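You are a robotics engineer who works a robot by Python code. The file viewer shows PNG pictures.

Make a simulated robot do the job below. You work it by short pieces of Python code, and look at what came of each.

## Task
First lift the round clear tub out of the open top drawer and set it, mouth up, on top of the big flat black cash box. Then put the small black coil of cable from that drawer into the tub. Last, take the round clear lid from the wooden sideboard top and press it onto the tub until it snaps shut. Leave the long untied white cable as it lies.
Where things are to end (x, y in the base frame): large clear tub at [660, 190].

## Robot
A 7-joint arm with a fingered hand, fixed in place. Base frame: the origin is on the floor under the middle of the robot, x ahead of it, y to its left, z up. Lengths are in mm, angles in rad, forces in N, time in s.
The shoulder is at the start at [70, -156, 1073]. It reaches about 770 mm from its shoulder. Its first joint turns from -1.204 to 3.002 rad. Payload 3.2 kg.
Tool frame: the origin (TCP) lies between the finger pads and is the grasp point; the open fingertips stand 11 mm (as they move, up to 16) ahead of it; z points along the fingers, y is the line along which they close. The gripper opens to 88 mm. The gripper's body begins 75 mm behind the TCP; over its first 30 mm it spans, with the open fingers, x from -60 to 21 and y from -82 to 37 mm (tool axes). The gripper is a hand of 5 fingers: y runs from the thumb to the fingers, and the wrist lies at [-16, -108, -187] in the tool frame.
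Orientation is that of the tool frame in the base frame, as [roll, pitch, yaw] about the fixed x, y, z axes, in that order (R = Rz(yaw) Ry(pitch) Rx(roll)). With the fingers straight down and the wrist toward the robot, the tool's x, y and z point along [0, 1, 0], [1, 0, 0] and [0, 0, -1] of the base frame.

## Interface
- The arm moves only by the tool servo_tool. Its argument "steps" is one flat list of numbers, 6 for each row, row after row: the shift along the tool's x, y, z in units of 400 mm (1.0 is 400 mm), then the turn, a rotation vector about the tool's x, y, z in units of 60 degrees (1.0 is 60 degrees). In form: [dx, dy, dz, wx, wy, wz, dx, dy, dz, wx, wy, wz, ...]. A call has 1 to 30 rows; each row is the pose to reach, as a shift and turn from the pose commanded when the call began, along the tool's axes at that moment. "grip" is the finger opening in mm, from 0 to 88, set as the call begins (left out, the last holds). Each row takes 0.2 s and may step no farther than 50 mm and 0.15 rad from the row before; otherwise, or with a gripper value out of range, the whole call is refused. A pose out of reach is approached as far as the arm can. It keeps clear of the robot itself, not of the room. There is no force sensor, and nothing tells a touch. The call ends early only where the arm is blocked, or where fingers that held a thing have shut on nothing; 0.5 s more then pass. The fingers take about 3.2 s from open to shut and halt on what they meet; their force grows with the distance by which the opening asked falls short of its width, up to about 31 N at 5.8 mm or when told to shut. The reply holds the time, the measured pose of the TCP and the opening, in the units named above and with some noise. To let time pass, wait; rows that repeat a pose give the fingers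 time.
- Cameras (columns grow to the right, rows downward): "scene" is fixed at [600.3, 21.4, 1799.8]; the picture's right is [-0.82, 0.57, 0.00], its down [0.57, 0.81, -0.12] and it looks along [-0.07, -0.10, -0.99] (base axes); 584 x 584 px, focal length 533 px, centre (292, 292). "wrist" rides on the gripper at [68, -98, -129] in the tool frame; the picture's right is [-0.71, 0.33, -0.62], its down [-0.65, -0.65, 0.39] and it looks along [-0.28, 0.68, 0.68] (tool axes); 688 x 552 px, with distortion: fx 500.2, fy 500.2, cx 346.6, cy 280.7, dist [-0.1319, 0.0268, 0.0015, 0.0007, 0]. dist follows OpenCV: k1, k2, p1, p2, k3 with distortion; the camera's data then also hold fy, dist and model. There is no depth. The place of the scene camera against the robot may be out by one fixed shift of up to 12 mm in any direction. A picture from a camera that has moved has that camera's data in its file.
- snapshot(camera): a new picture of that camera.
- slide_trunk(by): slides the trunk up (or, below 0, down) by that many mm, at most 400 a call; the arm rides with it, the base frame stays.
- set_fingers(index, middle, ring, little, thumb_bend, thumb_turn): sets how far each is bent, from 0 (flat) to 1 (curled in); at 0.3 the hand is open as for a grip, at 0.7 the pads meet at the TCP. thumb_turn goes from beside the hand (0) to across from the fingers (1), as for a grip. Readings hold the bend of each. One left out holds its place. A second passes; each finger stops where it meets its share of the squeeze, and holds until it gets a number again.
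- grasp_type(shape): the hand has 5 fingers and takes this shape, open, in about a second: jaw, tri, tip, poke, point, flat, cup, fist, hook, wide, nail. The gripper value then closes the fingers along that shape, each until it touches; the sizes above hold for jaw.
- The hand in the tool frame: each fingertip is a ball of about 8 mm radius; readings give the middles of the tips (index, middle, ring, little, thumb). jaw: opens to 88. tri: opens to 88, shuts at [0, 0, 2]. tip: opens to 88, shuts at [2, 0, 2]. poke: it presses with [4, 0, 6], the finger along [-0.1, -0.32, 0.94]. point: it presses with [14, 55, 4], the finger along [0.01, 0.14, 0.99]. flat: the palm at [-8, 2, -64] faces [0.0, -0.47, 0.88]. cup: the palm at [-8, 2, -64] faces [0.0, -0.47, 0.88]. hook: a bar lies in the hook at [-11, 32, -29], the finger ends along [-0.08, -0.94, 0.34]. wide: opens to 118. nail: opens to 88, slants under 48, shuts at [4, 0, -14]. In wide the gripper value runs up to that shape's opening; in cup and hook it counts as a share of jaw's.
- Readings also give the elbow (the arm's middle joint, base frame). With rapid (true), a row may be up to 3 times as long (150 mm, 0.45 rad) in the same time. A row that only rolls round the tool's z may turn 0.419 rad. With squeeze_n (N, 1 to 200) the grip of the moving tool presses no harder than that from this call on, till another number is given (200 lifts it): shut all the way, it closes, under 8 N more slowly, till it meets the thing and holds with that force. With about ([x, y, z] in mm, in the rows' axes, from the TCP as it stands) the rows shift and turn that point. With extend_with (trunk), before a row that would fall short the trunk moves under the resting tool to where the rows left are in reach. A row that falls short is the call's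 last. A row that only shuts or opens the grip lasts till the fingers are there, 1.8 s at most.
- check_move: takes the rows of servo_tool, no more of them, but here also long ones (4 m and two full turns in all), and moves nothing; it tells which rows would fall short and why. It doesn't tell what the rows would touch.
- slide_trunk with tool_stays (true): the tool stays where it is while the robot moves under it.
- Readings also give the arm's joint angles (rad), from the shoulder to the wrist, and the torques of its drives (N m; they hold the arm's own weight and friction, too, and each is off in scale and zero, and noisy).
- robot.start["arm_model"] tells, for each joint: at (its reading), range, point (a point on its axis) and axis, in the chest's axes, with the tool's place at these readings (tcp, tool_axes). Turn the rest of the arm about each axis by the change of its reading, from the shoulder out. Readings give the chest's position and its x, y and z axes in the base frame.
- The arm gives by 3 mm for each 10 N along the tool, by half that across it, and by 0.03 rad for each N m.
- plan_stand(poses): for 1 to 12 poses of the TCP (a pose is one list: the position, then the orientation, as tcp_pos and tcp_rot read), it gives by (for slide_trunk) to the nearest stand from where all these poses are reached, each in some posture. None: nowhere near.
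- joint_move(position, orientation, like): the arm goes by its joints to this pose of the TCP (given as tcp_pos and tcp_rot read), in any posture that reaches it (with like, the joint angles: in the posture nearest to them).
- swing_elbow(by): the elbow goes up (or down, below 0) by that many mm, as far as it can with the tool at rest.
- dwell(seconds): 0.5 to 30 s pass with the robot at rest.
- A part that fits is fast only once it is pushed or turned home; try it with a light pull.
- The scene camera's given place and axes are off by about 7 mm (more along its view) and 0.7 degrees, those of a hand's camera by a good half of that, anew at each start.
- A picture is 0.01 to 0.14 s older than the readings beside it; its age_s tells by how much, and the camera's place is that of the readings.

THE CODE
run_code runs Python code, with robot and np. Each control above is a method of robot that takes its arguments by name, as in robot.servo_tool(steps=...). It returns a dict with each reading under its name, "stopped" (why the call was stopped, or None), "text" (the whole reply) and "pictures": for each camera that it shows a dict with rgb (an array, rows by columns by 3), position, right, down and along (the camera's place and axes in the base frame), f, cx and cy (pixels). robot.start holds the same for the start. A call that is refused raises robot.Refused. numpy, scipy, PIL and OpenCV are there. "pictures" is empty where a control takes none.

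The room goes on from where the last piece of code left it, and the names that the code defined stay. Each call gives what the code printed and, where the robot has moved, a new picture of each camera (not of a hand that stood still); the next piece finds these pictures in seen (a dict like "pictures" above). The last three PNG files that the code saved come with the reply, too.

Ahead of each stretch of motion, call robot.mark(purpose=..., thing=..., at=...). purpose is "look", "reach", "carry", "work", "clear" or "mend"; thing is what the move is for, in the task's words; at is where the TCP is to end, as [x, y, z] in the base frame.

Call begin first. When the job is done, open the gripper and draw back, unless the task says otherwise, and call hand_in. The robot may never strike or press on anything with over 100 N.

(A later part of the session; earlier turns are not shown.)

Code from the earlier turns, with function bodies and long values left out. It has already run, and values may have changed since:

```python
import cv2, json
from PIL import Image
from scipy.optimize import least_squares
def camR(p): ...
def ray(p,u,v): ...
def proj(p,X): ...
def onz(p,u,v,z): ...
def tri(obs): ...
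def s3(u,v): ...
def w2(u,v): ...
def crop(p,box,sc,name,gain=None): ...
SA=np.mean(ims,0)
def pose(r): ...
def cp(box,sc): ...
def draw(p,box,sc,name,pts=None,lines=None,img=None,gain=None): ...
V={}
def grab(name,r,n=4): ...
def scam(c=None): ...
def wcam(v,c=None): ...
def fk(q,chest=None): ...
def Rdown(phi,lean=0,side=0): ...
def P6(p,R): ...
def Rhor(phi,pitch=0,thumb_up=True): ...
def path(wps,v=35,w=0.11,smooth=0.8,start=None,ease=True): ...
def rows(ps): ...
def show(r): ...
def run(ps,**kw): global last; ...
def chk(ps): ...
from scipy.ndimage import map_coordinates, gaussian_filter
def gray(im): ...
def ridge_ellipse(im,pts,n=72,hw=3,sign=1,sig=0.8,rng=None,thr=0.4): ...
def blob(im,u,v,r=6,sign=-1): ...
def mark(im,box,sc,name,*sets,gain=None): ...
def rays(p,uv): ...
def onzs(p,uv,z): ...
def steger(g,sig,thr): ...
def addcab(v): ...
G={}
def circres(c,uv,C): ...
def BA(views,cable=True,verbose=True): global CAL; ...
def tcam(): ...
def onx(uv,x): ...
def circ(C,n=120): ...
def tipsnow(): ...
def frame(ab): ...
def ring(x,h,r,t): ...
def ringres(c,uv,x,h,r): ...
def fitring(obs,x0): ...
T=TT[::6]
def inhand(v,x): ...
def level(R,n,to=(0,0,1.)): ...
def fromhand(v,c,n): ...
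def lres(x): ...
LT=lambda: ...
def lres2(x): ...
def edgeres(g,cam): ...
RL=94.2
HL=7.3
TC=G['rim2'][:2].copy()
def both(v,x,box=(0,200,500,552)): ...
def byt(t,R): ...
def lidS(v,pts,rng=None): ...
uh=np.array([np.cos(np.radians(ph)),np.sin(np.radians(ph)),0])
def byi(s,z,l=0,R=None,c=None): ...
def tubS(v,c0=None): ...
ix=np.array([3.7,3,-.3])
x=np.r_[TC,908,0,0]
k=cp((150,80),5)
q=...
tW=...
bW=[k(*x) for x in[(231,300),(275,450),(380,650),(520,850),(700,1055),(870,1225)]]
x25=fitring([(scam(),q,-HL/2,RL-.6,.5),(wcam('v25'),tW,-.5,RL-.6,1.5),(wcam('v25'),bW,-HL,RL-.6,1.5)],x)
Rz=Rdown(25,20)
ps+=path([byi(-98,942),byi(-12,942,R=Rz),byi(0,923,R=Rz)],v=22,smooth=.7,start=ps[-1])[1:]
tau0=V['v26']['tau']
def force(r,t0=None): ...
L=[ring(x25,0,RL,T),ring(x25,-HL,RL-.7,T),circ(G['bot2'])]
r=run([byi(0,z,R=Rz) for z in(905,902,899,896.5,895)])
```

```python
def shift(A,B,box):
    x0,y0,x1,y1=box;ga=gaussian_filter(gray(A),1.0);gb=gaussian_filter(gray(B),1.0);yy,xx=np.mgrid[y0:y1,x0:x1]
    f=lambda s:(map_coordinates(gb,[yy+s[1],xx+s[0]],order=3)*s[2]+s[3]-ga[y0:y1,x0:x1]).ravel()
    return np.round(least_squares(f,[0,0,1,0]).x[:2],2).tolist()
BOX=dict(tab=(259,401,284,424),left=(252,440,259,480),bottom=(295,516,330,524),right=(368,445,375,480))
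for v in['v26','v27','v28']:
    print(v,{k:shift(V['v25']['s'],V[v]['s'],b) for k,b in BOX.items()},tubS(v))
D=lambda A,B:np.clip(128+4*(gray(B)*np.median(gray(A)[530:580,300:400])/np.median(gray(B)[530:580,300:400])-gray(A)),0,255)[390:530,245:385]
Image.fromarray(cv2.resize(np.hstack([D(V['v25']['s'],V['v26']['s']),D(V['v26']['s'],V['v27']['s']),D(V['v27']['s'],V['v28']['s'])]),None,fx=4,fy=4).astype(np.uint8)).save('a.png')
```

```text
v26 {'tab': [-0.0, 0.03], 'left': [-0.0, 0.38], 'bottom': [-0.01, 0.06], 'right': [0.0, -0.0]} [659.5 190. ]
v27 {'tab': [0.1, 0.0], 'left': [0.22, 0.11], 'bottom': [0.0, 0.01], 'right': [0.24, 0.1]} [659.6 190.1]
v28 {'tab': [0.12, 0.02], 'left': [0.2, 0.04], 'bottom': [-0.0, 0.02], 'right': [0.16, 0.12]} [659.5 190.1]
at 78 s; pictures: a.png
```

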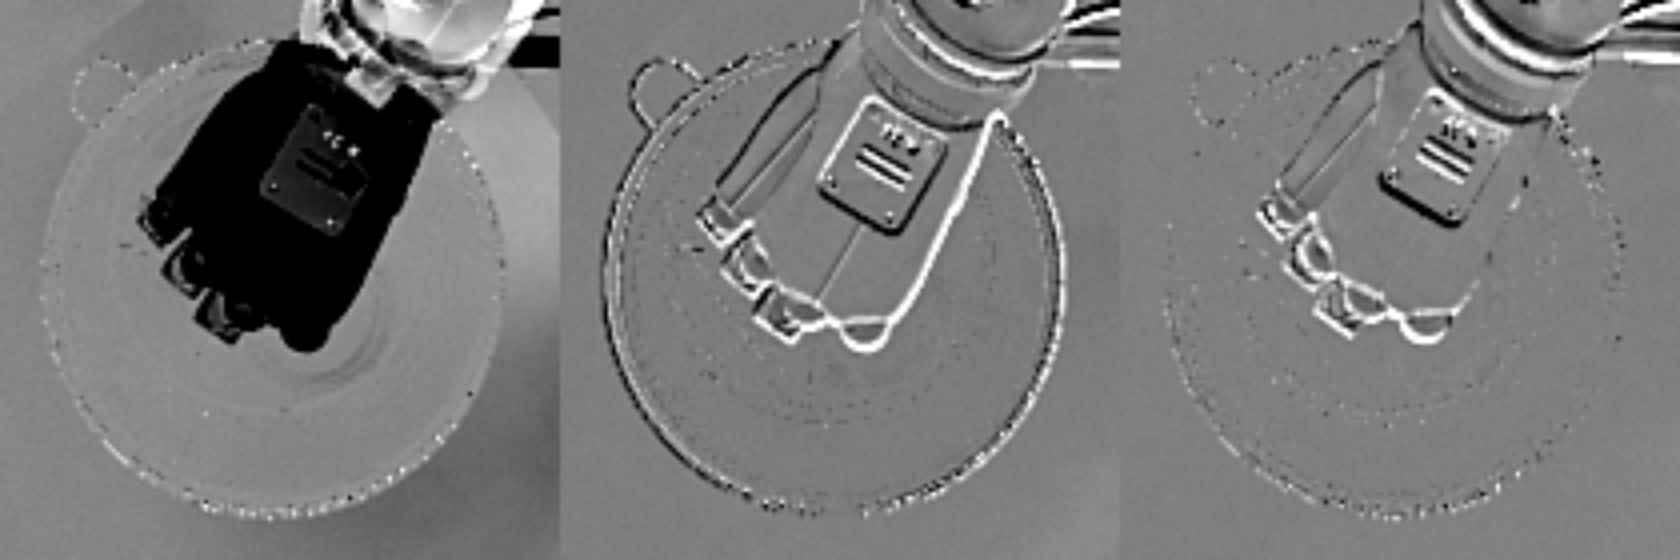

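```python
r=run([byi(s,z,R=Rz) for s,z in((-.3,892),(-.6,889),(-1,886),(-1.3,883.5),(-1.5,882))])
force(r);grab('v29',r)
print({k:shift(V['v25']['s'],V['v29']['s'],b) for k,b in BOX.items()},tubS('v29'))
Image.fromarray(cv2.resize(D(V['v28']['s'],V['v29']['s']),None,fx=5,fy=5).astype(np.uint8)).save('a.png')
draw(wcam('v29'),(0,130,400,552),3,'b.png',None,L,img=V['v29']['w'],gain=.5)
```

```text
stopped None t 79.3 pos [655.1 185.  910.2] err [-1.9 -0.1 29.5] roterr(mrad) [ 28.8 -35.7   0.6] open 0.2
 q [1.698, 0.002, 1.278, 0.991, 1.011, 0.593, -2.115] tau [-9.94, -1.99, -5.06, 3.27, 1.81, 3.11, -0.79] elbow [318.0, -129.5, 1080.5] chest [-6.4, -2.3, 1058.4]
 bend [0.71, 0.93, 0.95, 0.96, 0.51, 1.0] tips [[4.3, 5.5, 0.7], [-10.5, -1.3, -39.8], [-27.8, -4.1, -46.3], [-42.7, -6.6, -51.8], [5.8, -4.8, -35.2]]
F on hand [-5.1 -3.1 38.7] tip [658.1 191.1 911.7]
{'tab': [0.19, 0.04], 'left': [0.22, -0.04], 'bottom': [-0.0, 0.07], 'right': [0.17, -0.05]} [659.6 190.1]
at 79 s; pictures: scene, wrist, a.png, b.png
```

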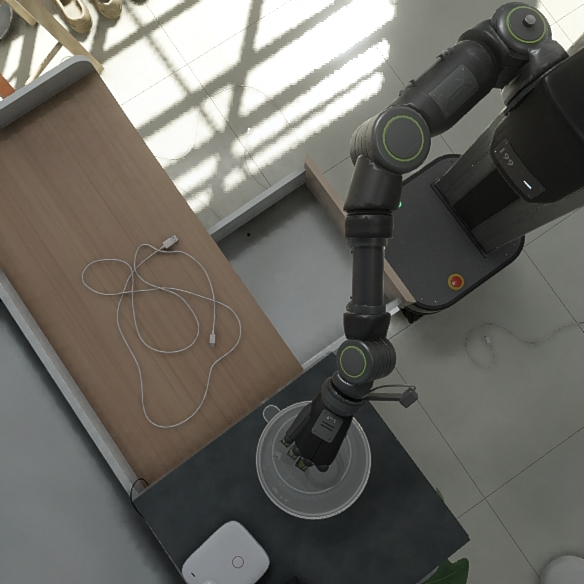

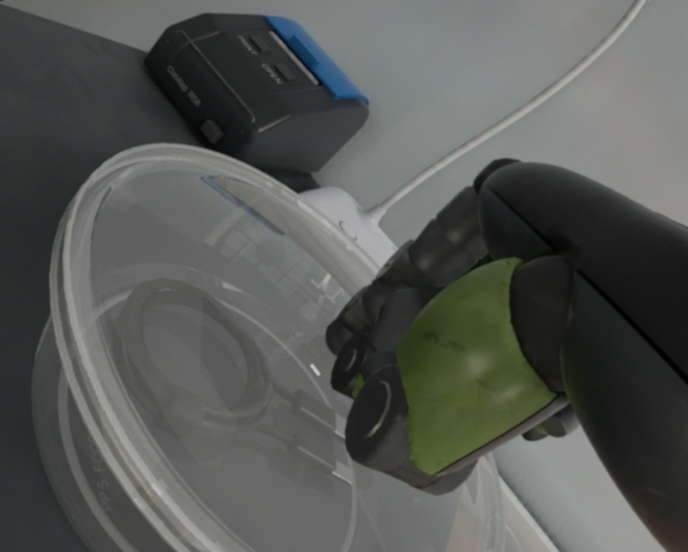

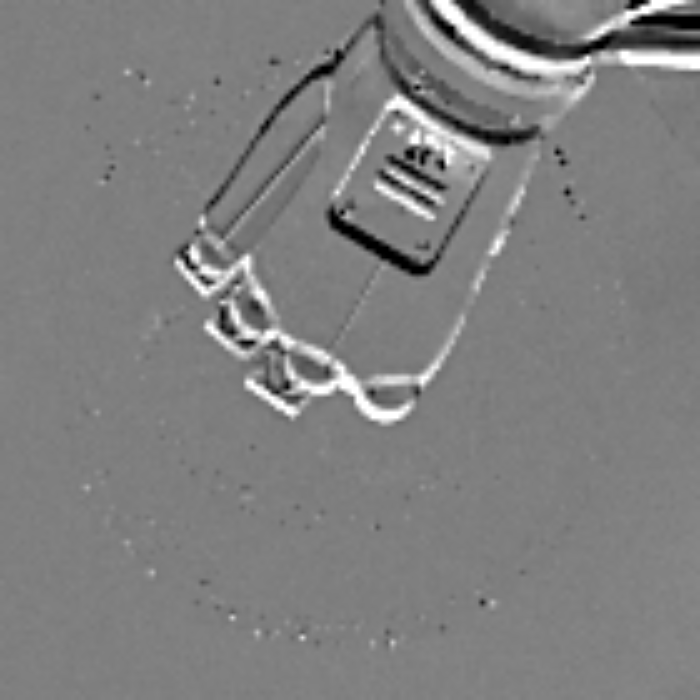

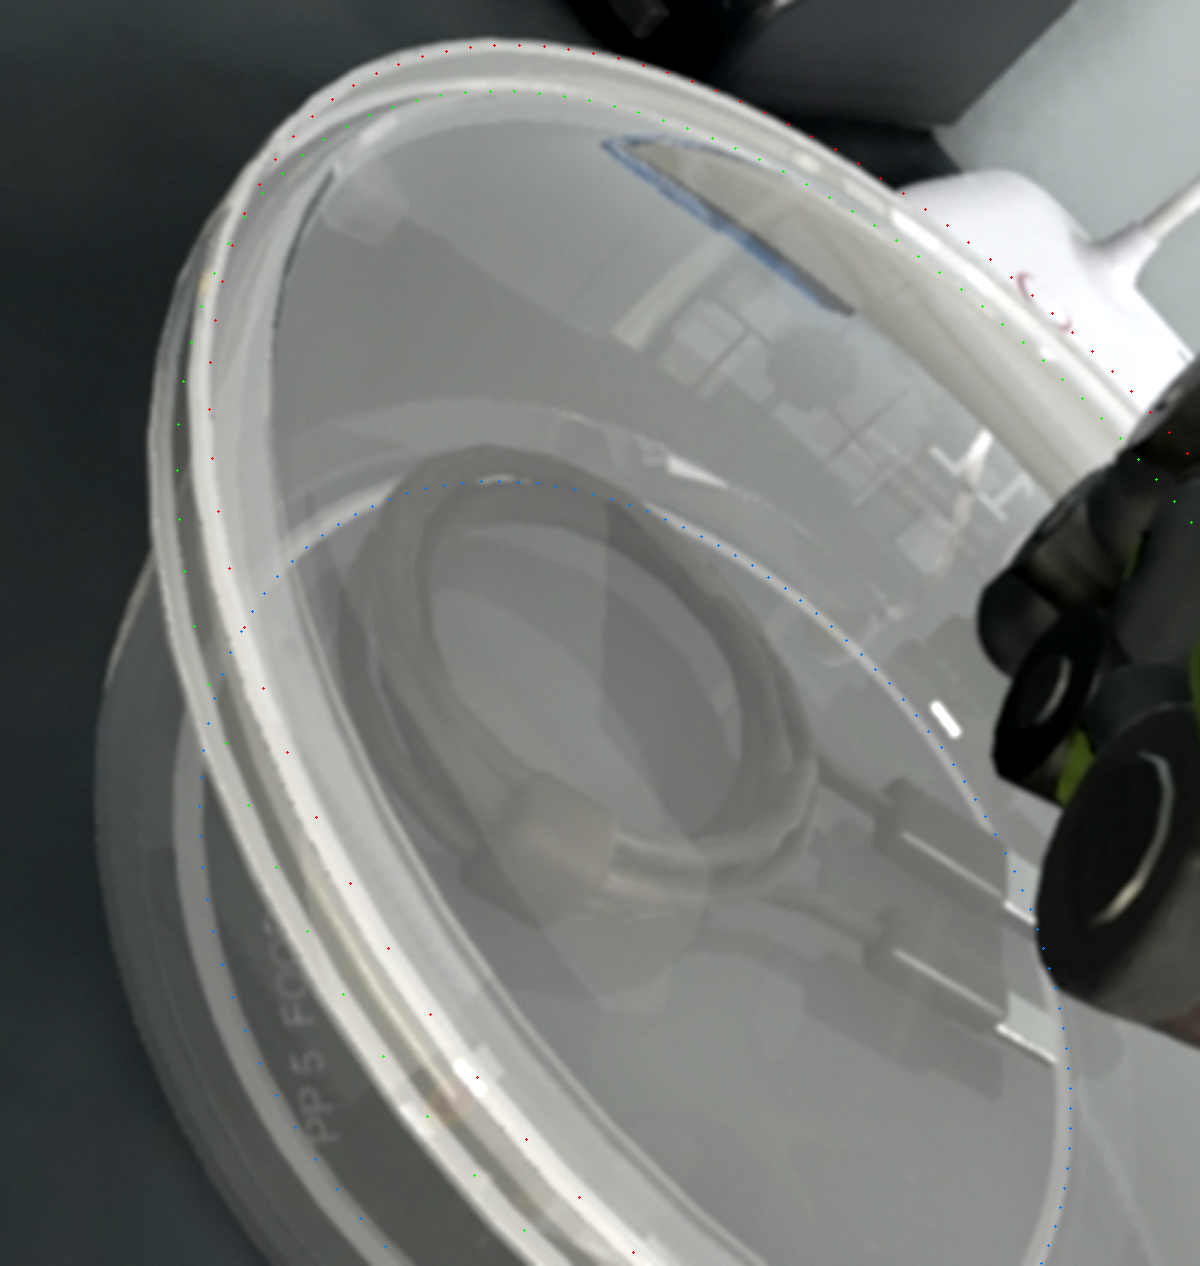

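```python
mp=onx((370,407),13);print('MP',mp,'IP',onx((350,362),16))
ph=10;uh=np.array([np.cos(np.radians(ph)),np.sin(np.radians(ph)),0]);lh=np.cross([0,0,1],uh)
Rh=Rdown(ph,72);ix=np.array([4.3,3,-.7])
ps=[byi(0,z,R=Rz) for z in(890,902,914,926)]
ps+=path([byi(-8,946,R=Rz),byi(-112,938,R=Rdown(12,64)),byi(-116,893,R=Rh)],v=22,w=.125,smooth=.7,start=ps[-1])[1:]
ps+=[byi(s,891,R=Rh) for s in(-110,-104,-100.5,-99)]
chk(ps)
for p,R in ps:
    f=lambda t:np.r_[(p+R@np.array(t)-np.r_[TC,0])@uh,(p+R@np.array(t))[2]]
    print('tip',f(ix),'MP',f([2,mp[1],mp[2]]),p+R@[2,mp[1],mp[2]],'thenar',f([0,-55,-60]))
```

```text
MP [ 13.  -42.6 -44.9] IP [ 16.  -28.1 -33.7]
19 every row is in reach
fingertips at the last pose, as now bent (base frame): [[564.0, 173.0, 892.0], [527.0, 152.0, 899.0], [522.0, 133.0, 898.0], [519.0, 117.0, 897.0], [527.0, 168.0, 893.0]]
tip [  0. 890.] MP [-55.4 915.9] [607.8 163.6 915.9] thenar [-71.1 925.9]
tip [  0. 902.] MP [-55.4 927.9] [607.8 163.6 927.9] thenar [-71.1 937.9]
tip [  0. 914.] MP [-55.4 939.9] [607.8 163.6 939.9] thenar [-71.1 949.9]
tip [  0. 926.] MP [-55.4 951.9] [607.8 163.6 951.9] thenar [-71.1 961.9]
tip [ -8.7 941. ] MP [-64.7 965.8] [598.6 162.2 965.8] thenar [-80.6 975.4]
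tip [-22.2 944.9] MP [-80.5 964.7] [582.8 160.5 964.7] thenar [-97.3 972.8]
tip [-37.7 943.8] MP [-98.2 956.5] [565.1 159.1 956.5] thenar [-116.1  962.6]
tip [-53.1 942.6] MP [-115.2  948.1] [548.1 157.9 948.1] thenar [-133.8  952.1]
tip [-68.6 941.4] MP [-131.2  939.7] [531.9 157.1 939.7] thenar [-150.3  941.4]
tip [-84.1 940.2] MP [-146.5  931.2] [516.5 156.5 931.2] thenar [-165.7  930.7]
tip [-99.7 939. ] MP [-160.8  922.9] [502.  156.2 922.9] thenar [-180.   920.1]
tip [-110.8  931.4] MP [-170.2  909.3] [492.4 156.3 909.3] thenar [-189.1  904.7]
tip [-114.2  912.9] MP [-172.   886.7] [490.5 157.1 886.7] thenar [-190.6  880.7]
tip [-115.6  898. ] MP [-172.1  869.1] [490.3 157.8 869.1] thenar [-190.4  862.3]
tip [-116.  893.] MP [-172.1  863.3] [490.2 158.  863.3] thenar [-190.3  856.2]
tip [-110.  891.] MP [-166.1  861.3] [496.2 159.1 861.3] thenar [-184.3  854.2]
tip [-104.  891.] MP [-160.1  861.3] [502.1 160.1 861.3] thenar [-178.3  854.2]
tip [-100.5  891. ] MP [-156.6  861.3] [505.5 160.7 861.3] thenar [-174.8  854.2]
tip [-99. 891.] MP [-155.1  861.3] [507.  161.  861.3] thenar [-173.3  854.2]
at 79 s; pictures: scene, wrist
```

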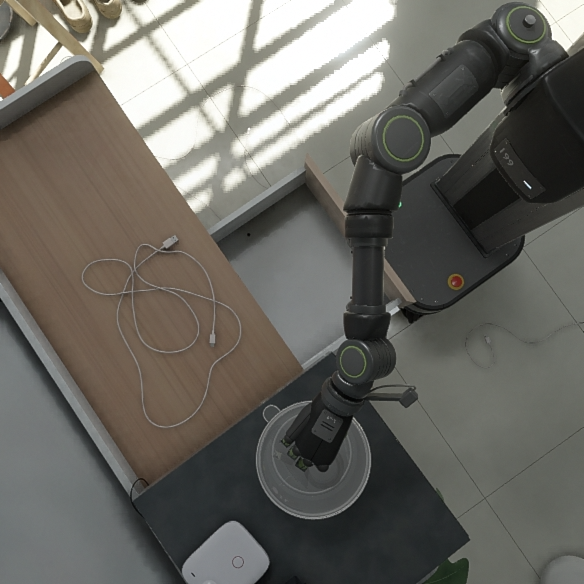

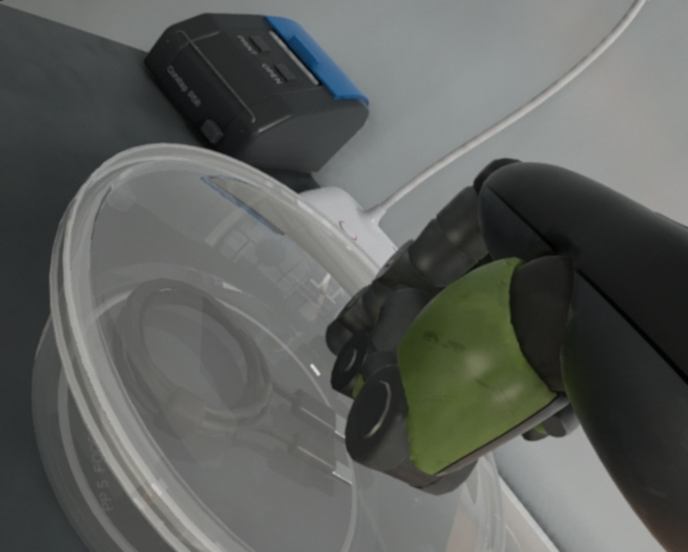

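```python
ps=ps[:-4]+[byi(s,891,R=Rh) for s in(-109,-102,-97.5,-95.5)]
robot.mark(purpose='reach',thing='round clear lid',at=[float(x) for x in ps[-1][0]])
r=run(ps)
p,R=pose(r);t=p+R@np.array(r['fingertips'][0]);print('tip',t,(t[:2]-TC)@uh[:2])
grab('v30',r)
print({k:shift(V['v25']['s'],V['v30']['s'],b) for k,b in BOX.items()},tubS('v30'))
crop(V['v30']['w'],(100,90,480,470),4,'a.png',.5);crop(V['v30']['s'],(240,350,420,530),6,'b.png');
```

```text
stopped None t 83.4 pos [566.1 169.  888.9] err [ 0.3 -0.3  1. ] roterr(mrad) [ 3.6  2.7 -0.3] open 0.2
 q [1.44, 0.005, 1.004, 1.445, -0.482, 1.557, -0.948] tau [13.63, -2.4, 6.29, -0.04, -0.56, 0.61, -0.02] elbow [312.3, -133.4, 1009.3] chest [1.3, -1.1, 1058.7]
 bend [0.72, 0.93, 0.95, 0.96, 0.51, 1.0] tips [[5.4, 2.0, -0.9], [-10.5, -1.3, -39.8], [-27.8, -4.1, -46.3], [-42.7, -6.6, -51.8], [5.7, -6.0, -36.1]]
tip [564.9 174.3 891.1] -95.71660276257828
{'tab': [0.13, -0.7], 'left': [0.0, -0.0], 'bottom': [0.13, -1.16], 'right': [0.48, -1.02]} [657.9 188.6]
at 83 s; pictures: scene, wrist, a.png, b.png
```

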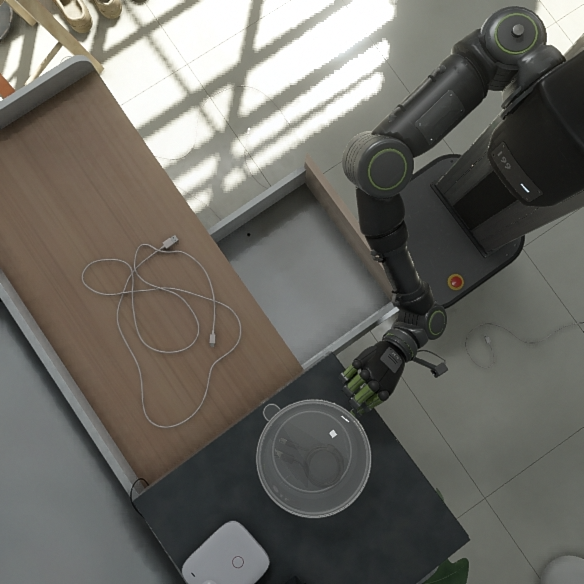

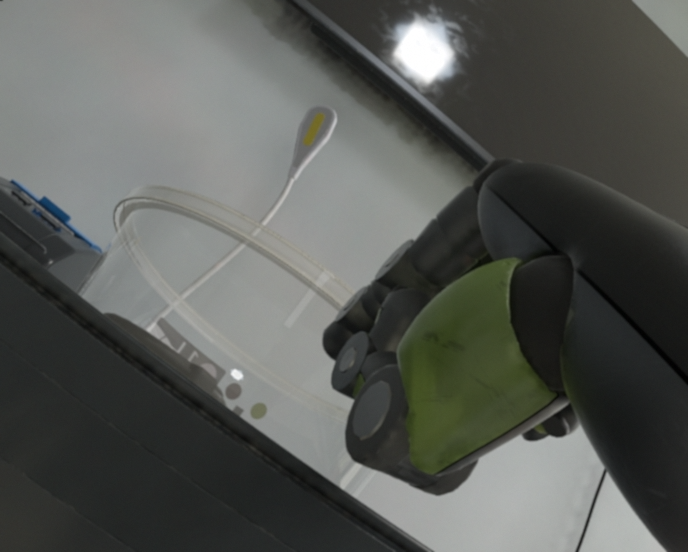

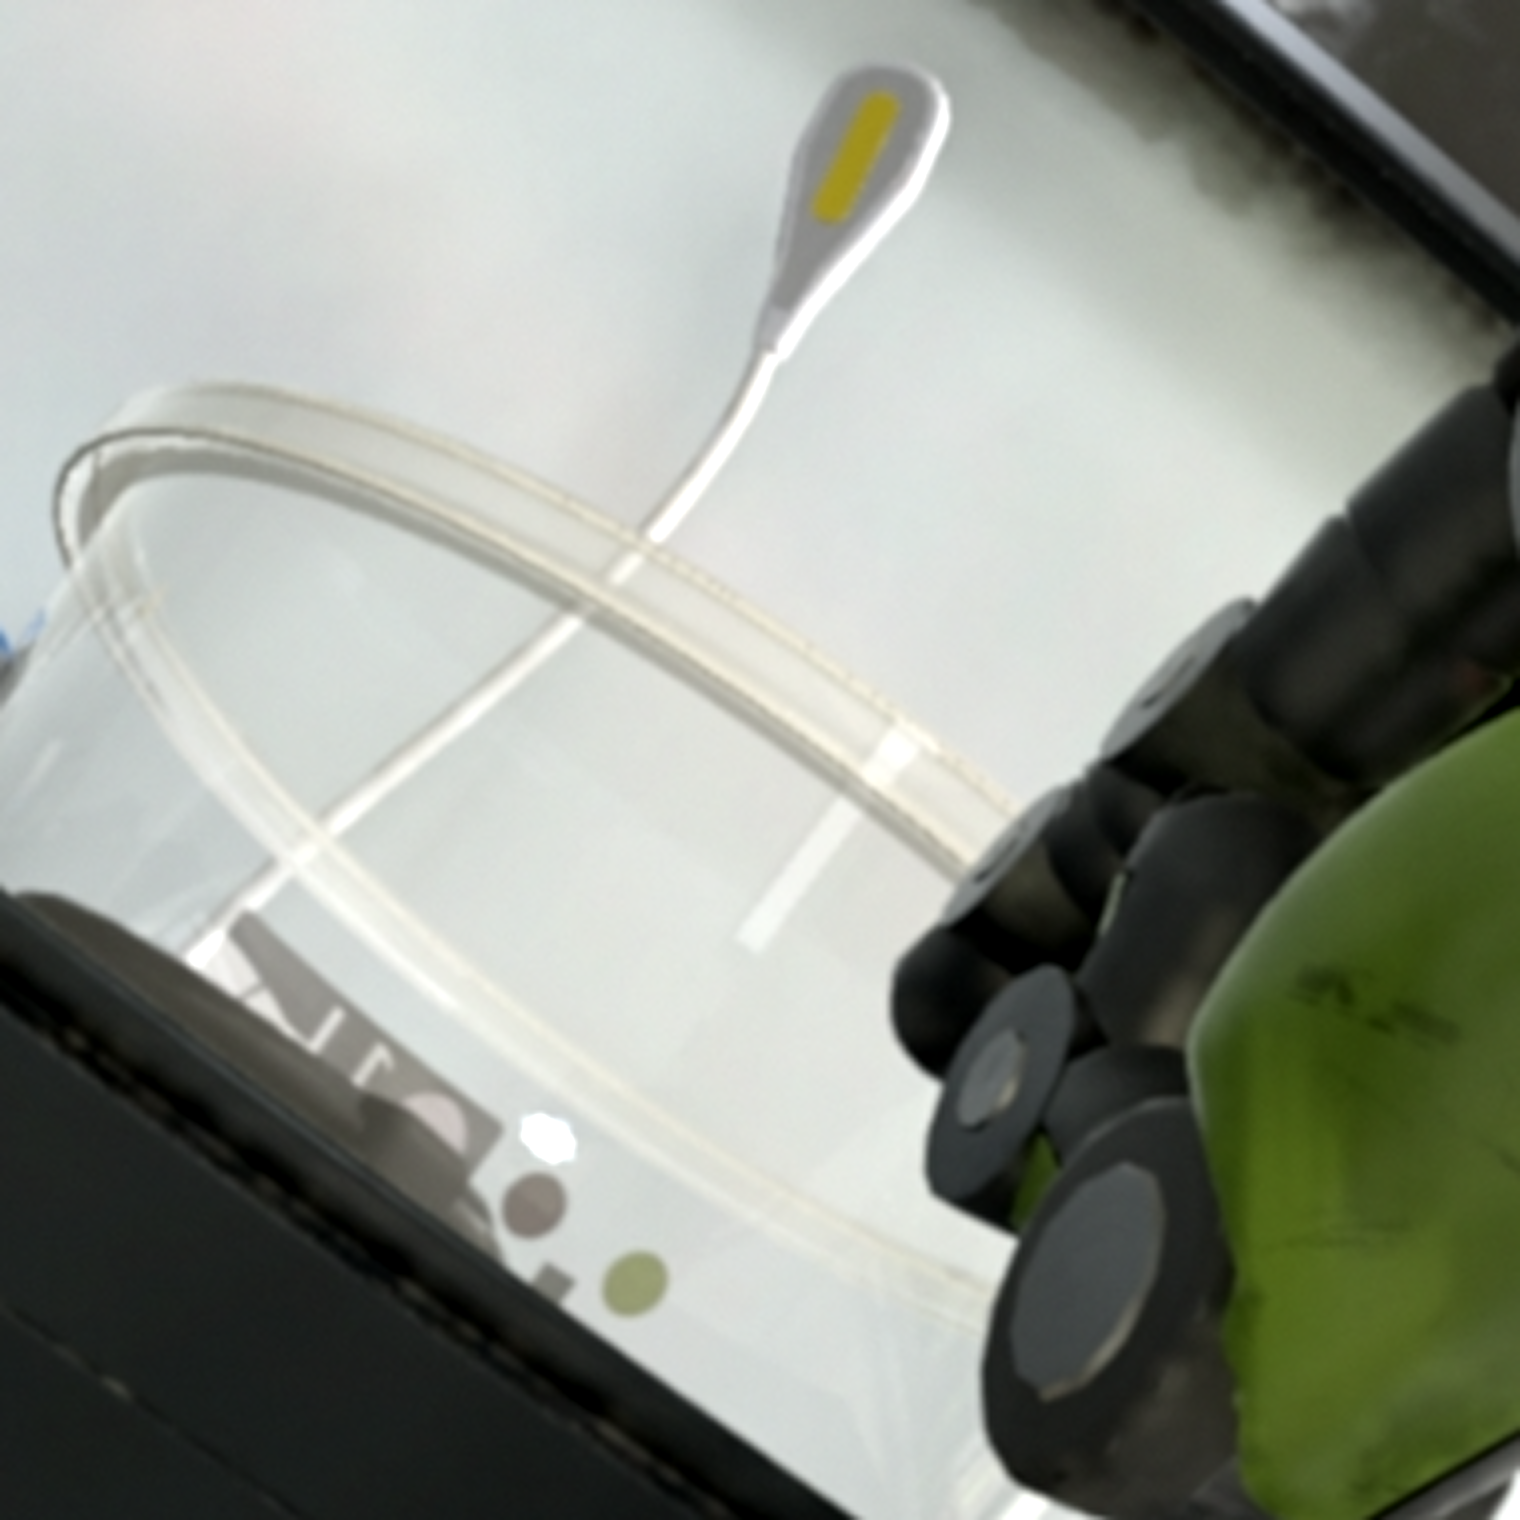

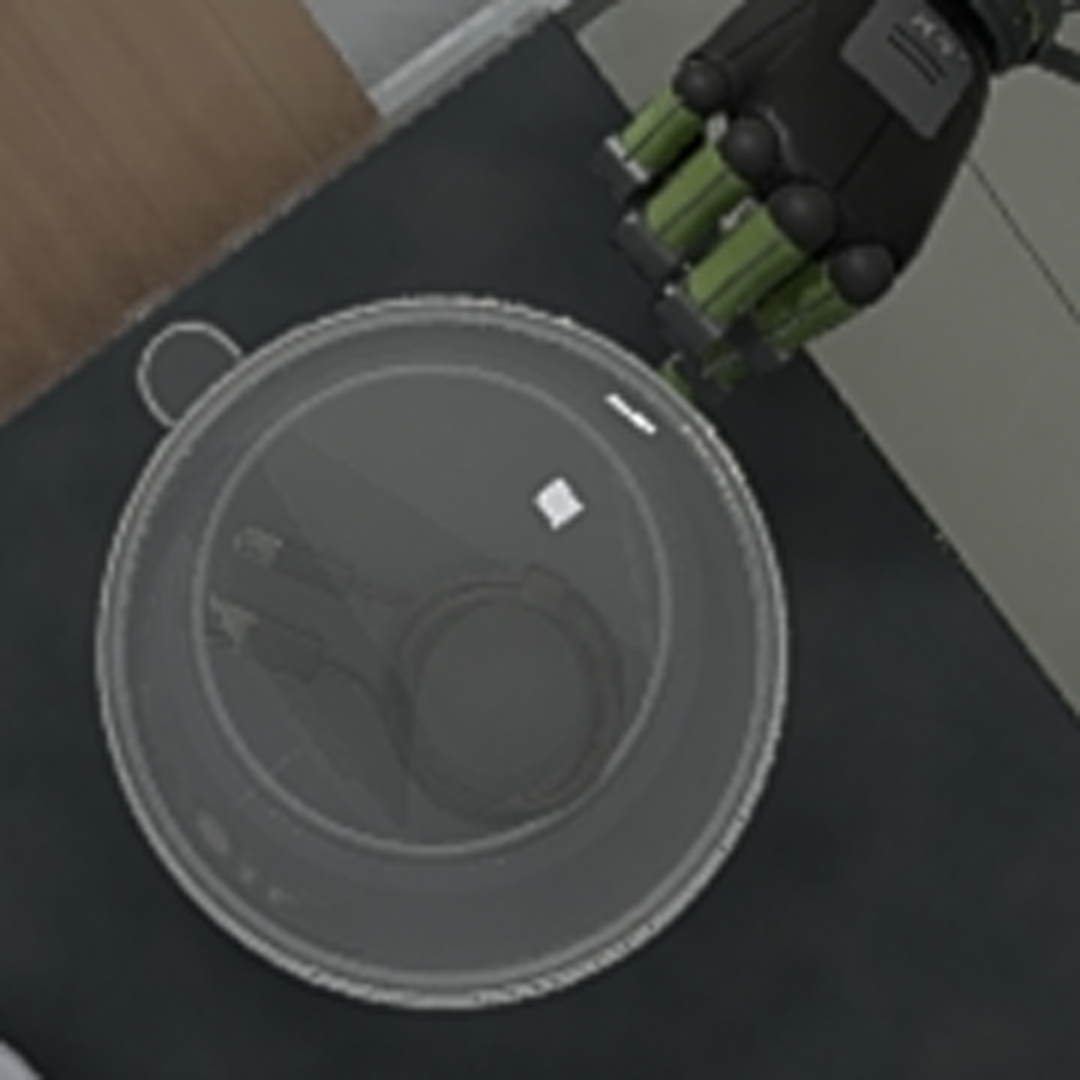

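```python
robot.mark(purpose='work',thing='round clear lid',at=[float(x) for x in byi(-94,899.5,R=Rh)[0]])
r=run([byi(s,z,R=Rh) for s,z in((-95.5,893),(-95,895.5),(-94.4,898),(-94,899.5))])
p,R=pose(r);t=p+R@np.array(r['fingertips'][0]);print('tip',t,(t[:2]-TC)@uh[:2])
grab('v31',r)
print(tubS('v31'))
crop(V['v31']['w'],(100,90,480,470),4,'a.png',.5);crop(V['v31']['s'],(240,350,420,530),6,'b.png');
c30=tubS('v30');xl=np.r_[c30,908.3,0,0];L=[ring(xl,0,RL,T),ring(xl,-HL,RL-.7,T)]
draw(wcam('v30'),(80,160,380,440),3,'c.png',None,L,img=V['v30']['w'],gain=.5);A=np.array(Image.open('c.png'))
draw(wcam('v31'),(80,160,380,440),3,'c.png',None,L,img=V['v31']['w'],gain=.5);B=np.array(Image.open('c.png'))
Image.fromarray(np.hstack([A,B])).save('c.png')
```

```text
stopped None t 84.5 pos [567.4 168.4 895. ] err [ 0.2 -1.2 -1.4] roterr(mrad) [2.4 3.5 0.7] open 0.2
 q [1.457, 0.012, 1.012, 1.461, -0.471, 1.552, -0.956] tau [13.98, -0.96, 6.4, 0.17, -0.54, 0.58, -0.06] elbow [316.4, -136.7, 1015.1] chest [1.3, -1.1, 1058.8]
 bend [0.72, 0.93, 0.95, 0.96, 0.51, 1.0] tips [[5.4, 2.0, -0.9], [-10.5, -1.3, -39.8], [-27.8, -4.1, -46.3], [-42.7, -6.6, -51.8], [5.7, -6.0, -36.1]]
tip [566.2 173.7 897.2] -94.54375343294116
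[658.9 189.3]
at 85 s; pictures: scene, wrist, a.png, b.png, c.png
```

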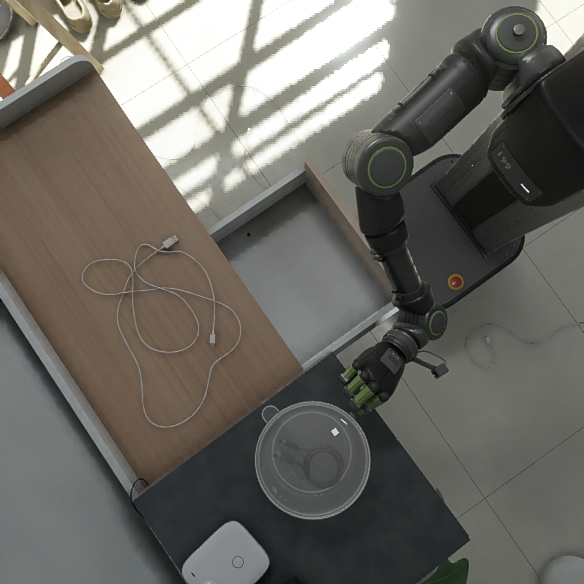

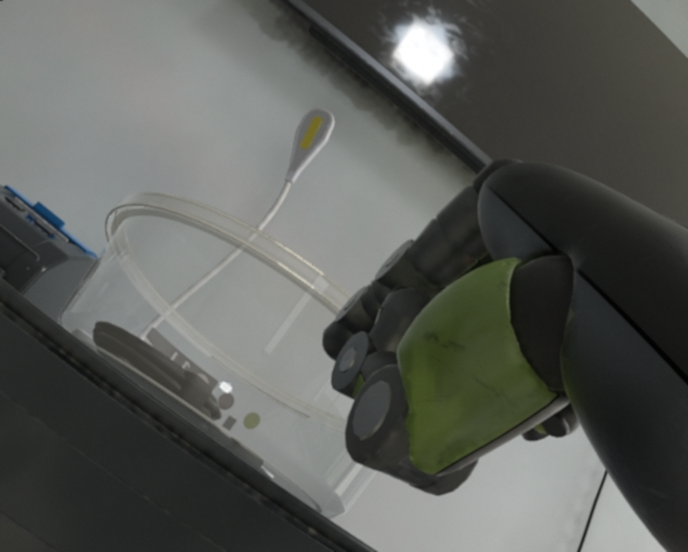

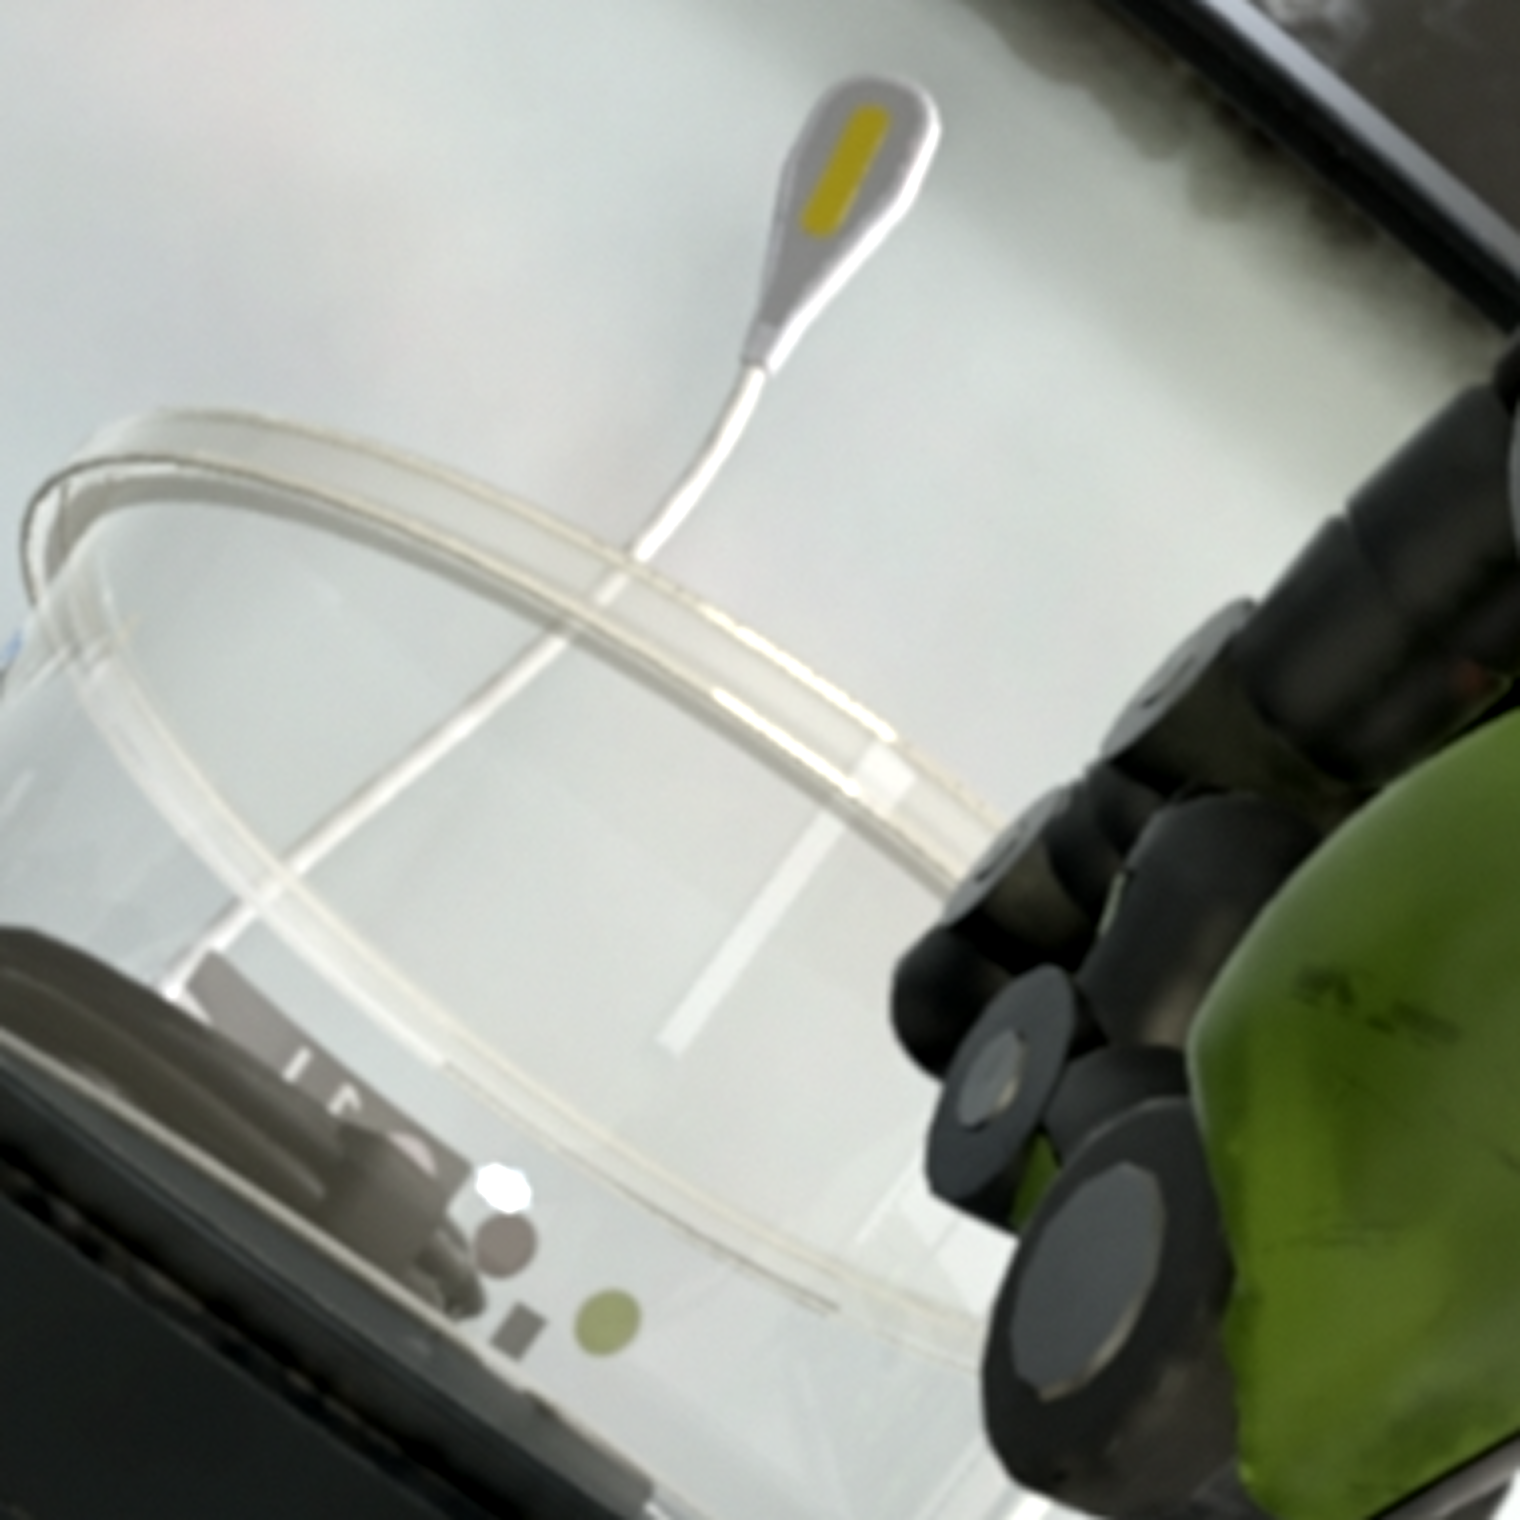

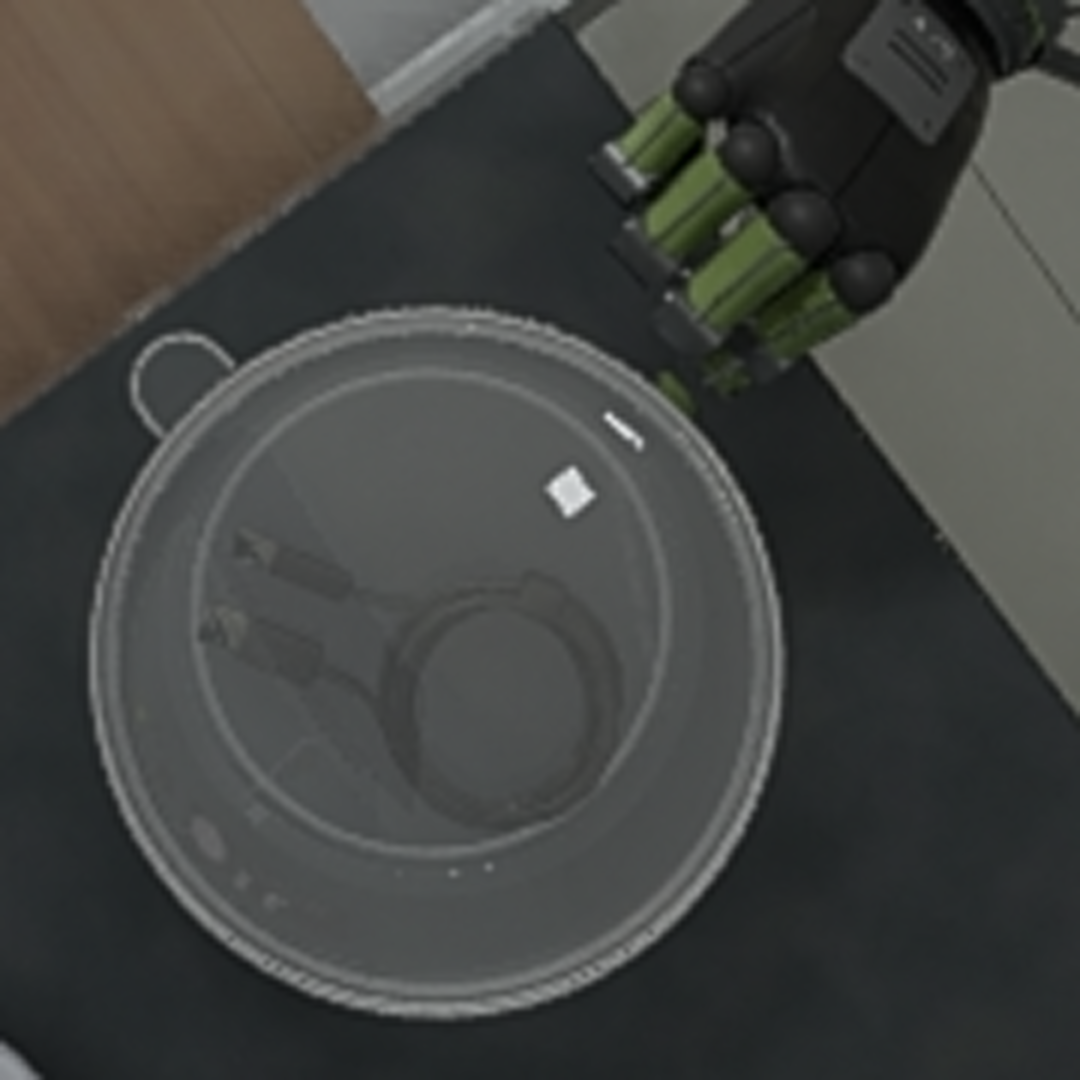

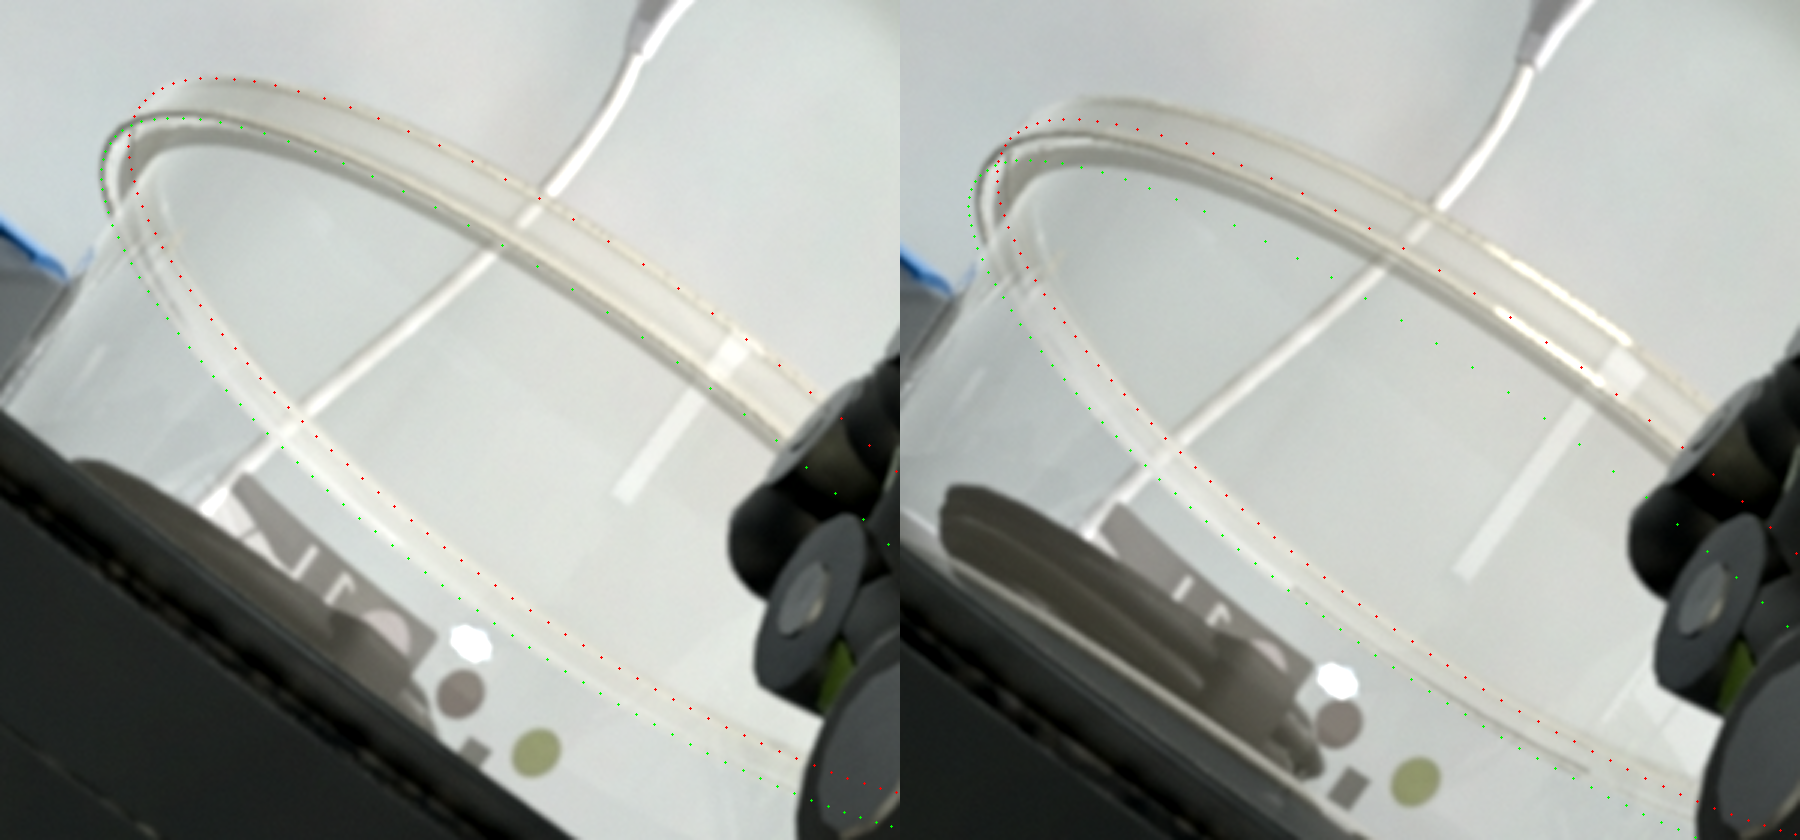

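```python
pe=np.array([440,70,985.])
robot.mark(purpose='clear',thing='round clear lid',at=[float(x) for x in pe])
ps=[byi(s,z,R=Rh) for s,z in((-94.4,897.5),(-95,894.5),(-95.6,891.5),(-97,889),(-104,888.5),(-116,890))]
ps+=path([byi(-140,902,R=Rh),(pe,Rdown(10,45))],v=26,w=.11,start=ps[-1])[1:]
chk(ps)
r=run(ps)
r=robot.grasp_type(shape='jaw');show(r)
grab('v32',r)
c=tubS('v32');print('tub',c)
xl=np.r_[c,908.3,0,0]
q=ridge_ellipse(V['v32']['s'],proj(scam(),ring(xl,-HL/2,RL-.6,T[::10])),hw=1.2,sig=.5)
print('lid',least_squares(lambda k:circres(scam(),q,np.r_[k,908.3-HL/2,RL-.6]),c).x)
L=[ring(xl,0,RL,T),ring(xl,-HL,RL-.7,T),circ(np.r_[c,G['bot2'][2:]])]
draw(wcam('v32'),(0,100,500,552),3,'a.png',None,L,img=V['v32']['w'],gain=.5)
Image.fromarray(np.clip(np.hstack([SA,V['v32']['s']]),0,255).astype(np.uint8)).resize((1752,876),Image.BICUBIC).save('b.png')
```

```text
14 every row is in reach
fingertips at the last pose, as now bent (base frame): [[440.0, 75.0, 986.0], [414.0, 55.0, 1012.0], [410.0, 36.0, 1015.0], [407.0, 20.0, 1016.0], [411.0, 71.0, 1006.0]]
stopped None t 88.4 pos [438.2  69.7 984.1] err [-1.8 -0.3 -0.9] roterr(mrad) [-1.6 -2.5  7.7] open 0.2
 q [1.763, 0.62, 1.356, 2.468, 0.166, 1.625, -1.381] tau [9.63, -1.0, 6.11, -0.07, -0.81, 0.31, 0.0] elbow [283.6, -281.7, 1093.9] chest [1.6, -1.9, 1058.8]
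 bend [0.72, 0.93, 0.95, 0.96, 0.51, 1.0] tips [[4.6, 2.6, -0.5], [-10.5, -1.3, -39.8], [-27.8, -4.1, -46.3], [-42.7, -6.6, -51.8], [5.7, -6.0, -36.1]]
stopped None t 89.3 pos [438.3  69.8 983.9] err [-1.7 -0.2 -1.1] roterr(mrad) [-1.6 -2.5  7.7] open 82.0
 q [1.763, 0.62, 1.356, 2.468, 0.166, 1.623, -1.381] tau [10.51, 0.22, 6.3, 0.23, -0.82, 0.27, -0.05] elbow [283.6, -281.7, 1093.9] chest [1.6, -1.9, 1058.8]
 bend [0.34, 0.36, 0.38, 0.43, 0.31, 0.98] tips [[8.4, 45.8, 0.3], [-9.9, 44.5, 4.0], [-28.6, 42.3, 1.3], [-46.7, 38.0, -15.1], [0.6, -48.6, 3.1]]
tub [660.6 189. ]
lid [660.8 189.6]
at 89 s; pictures: scene, wrist, a.png, b.png
```

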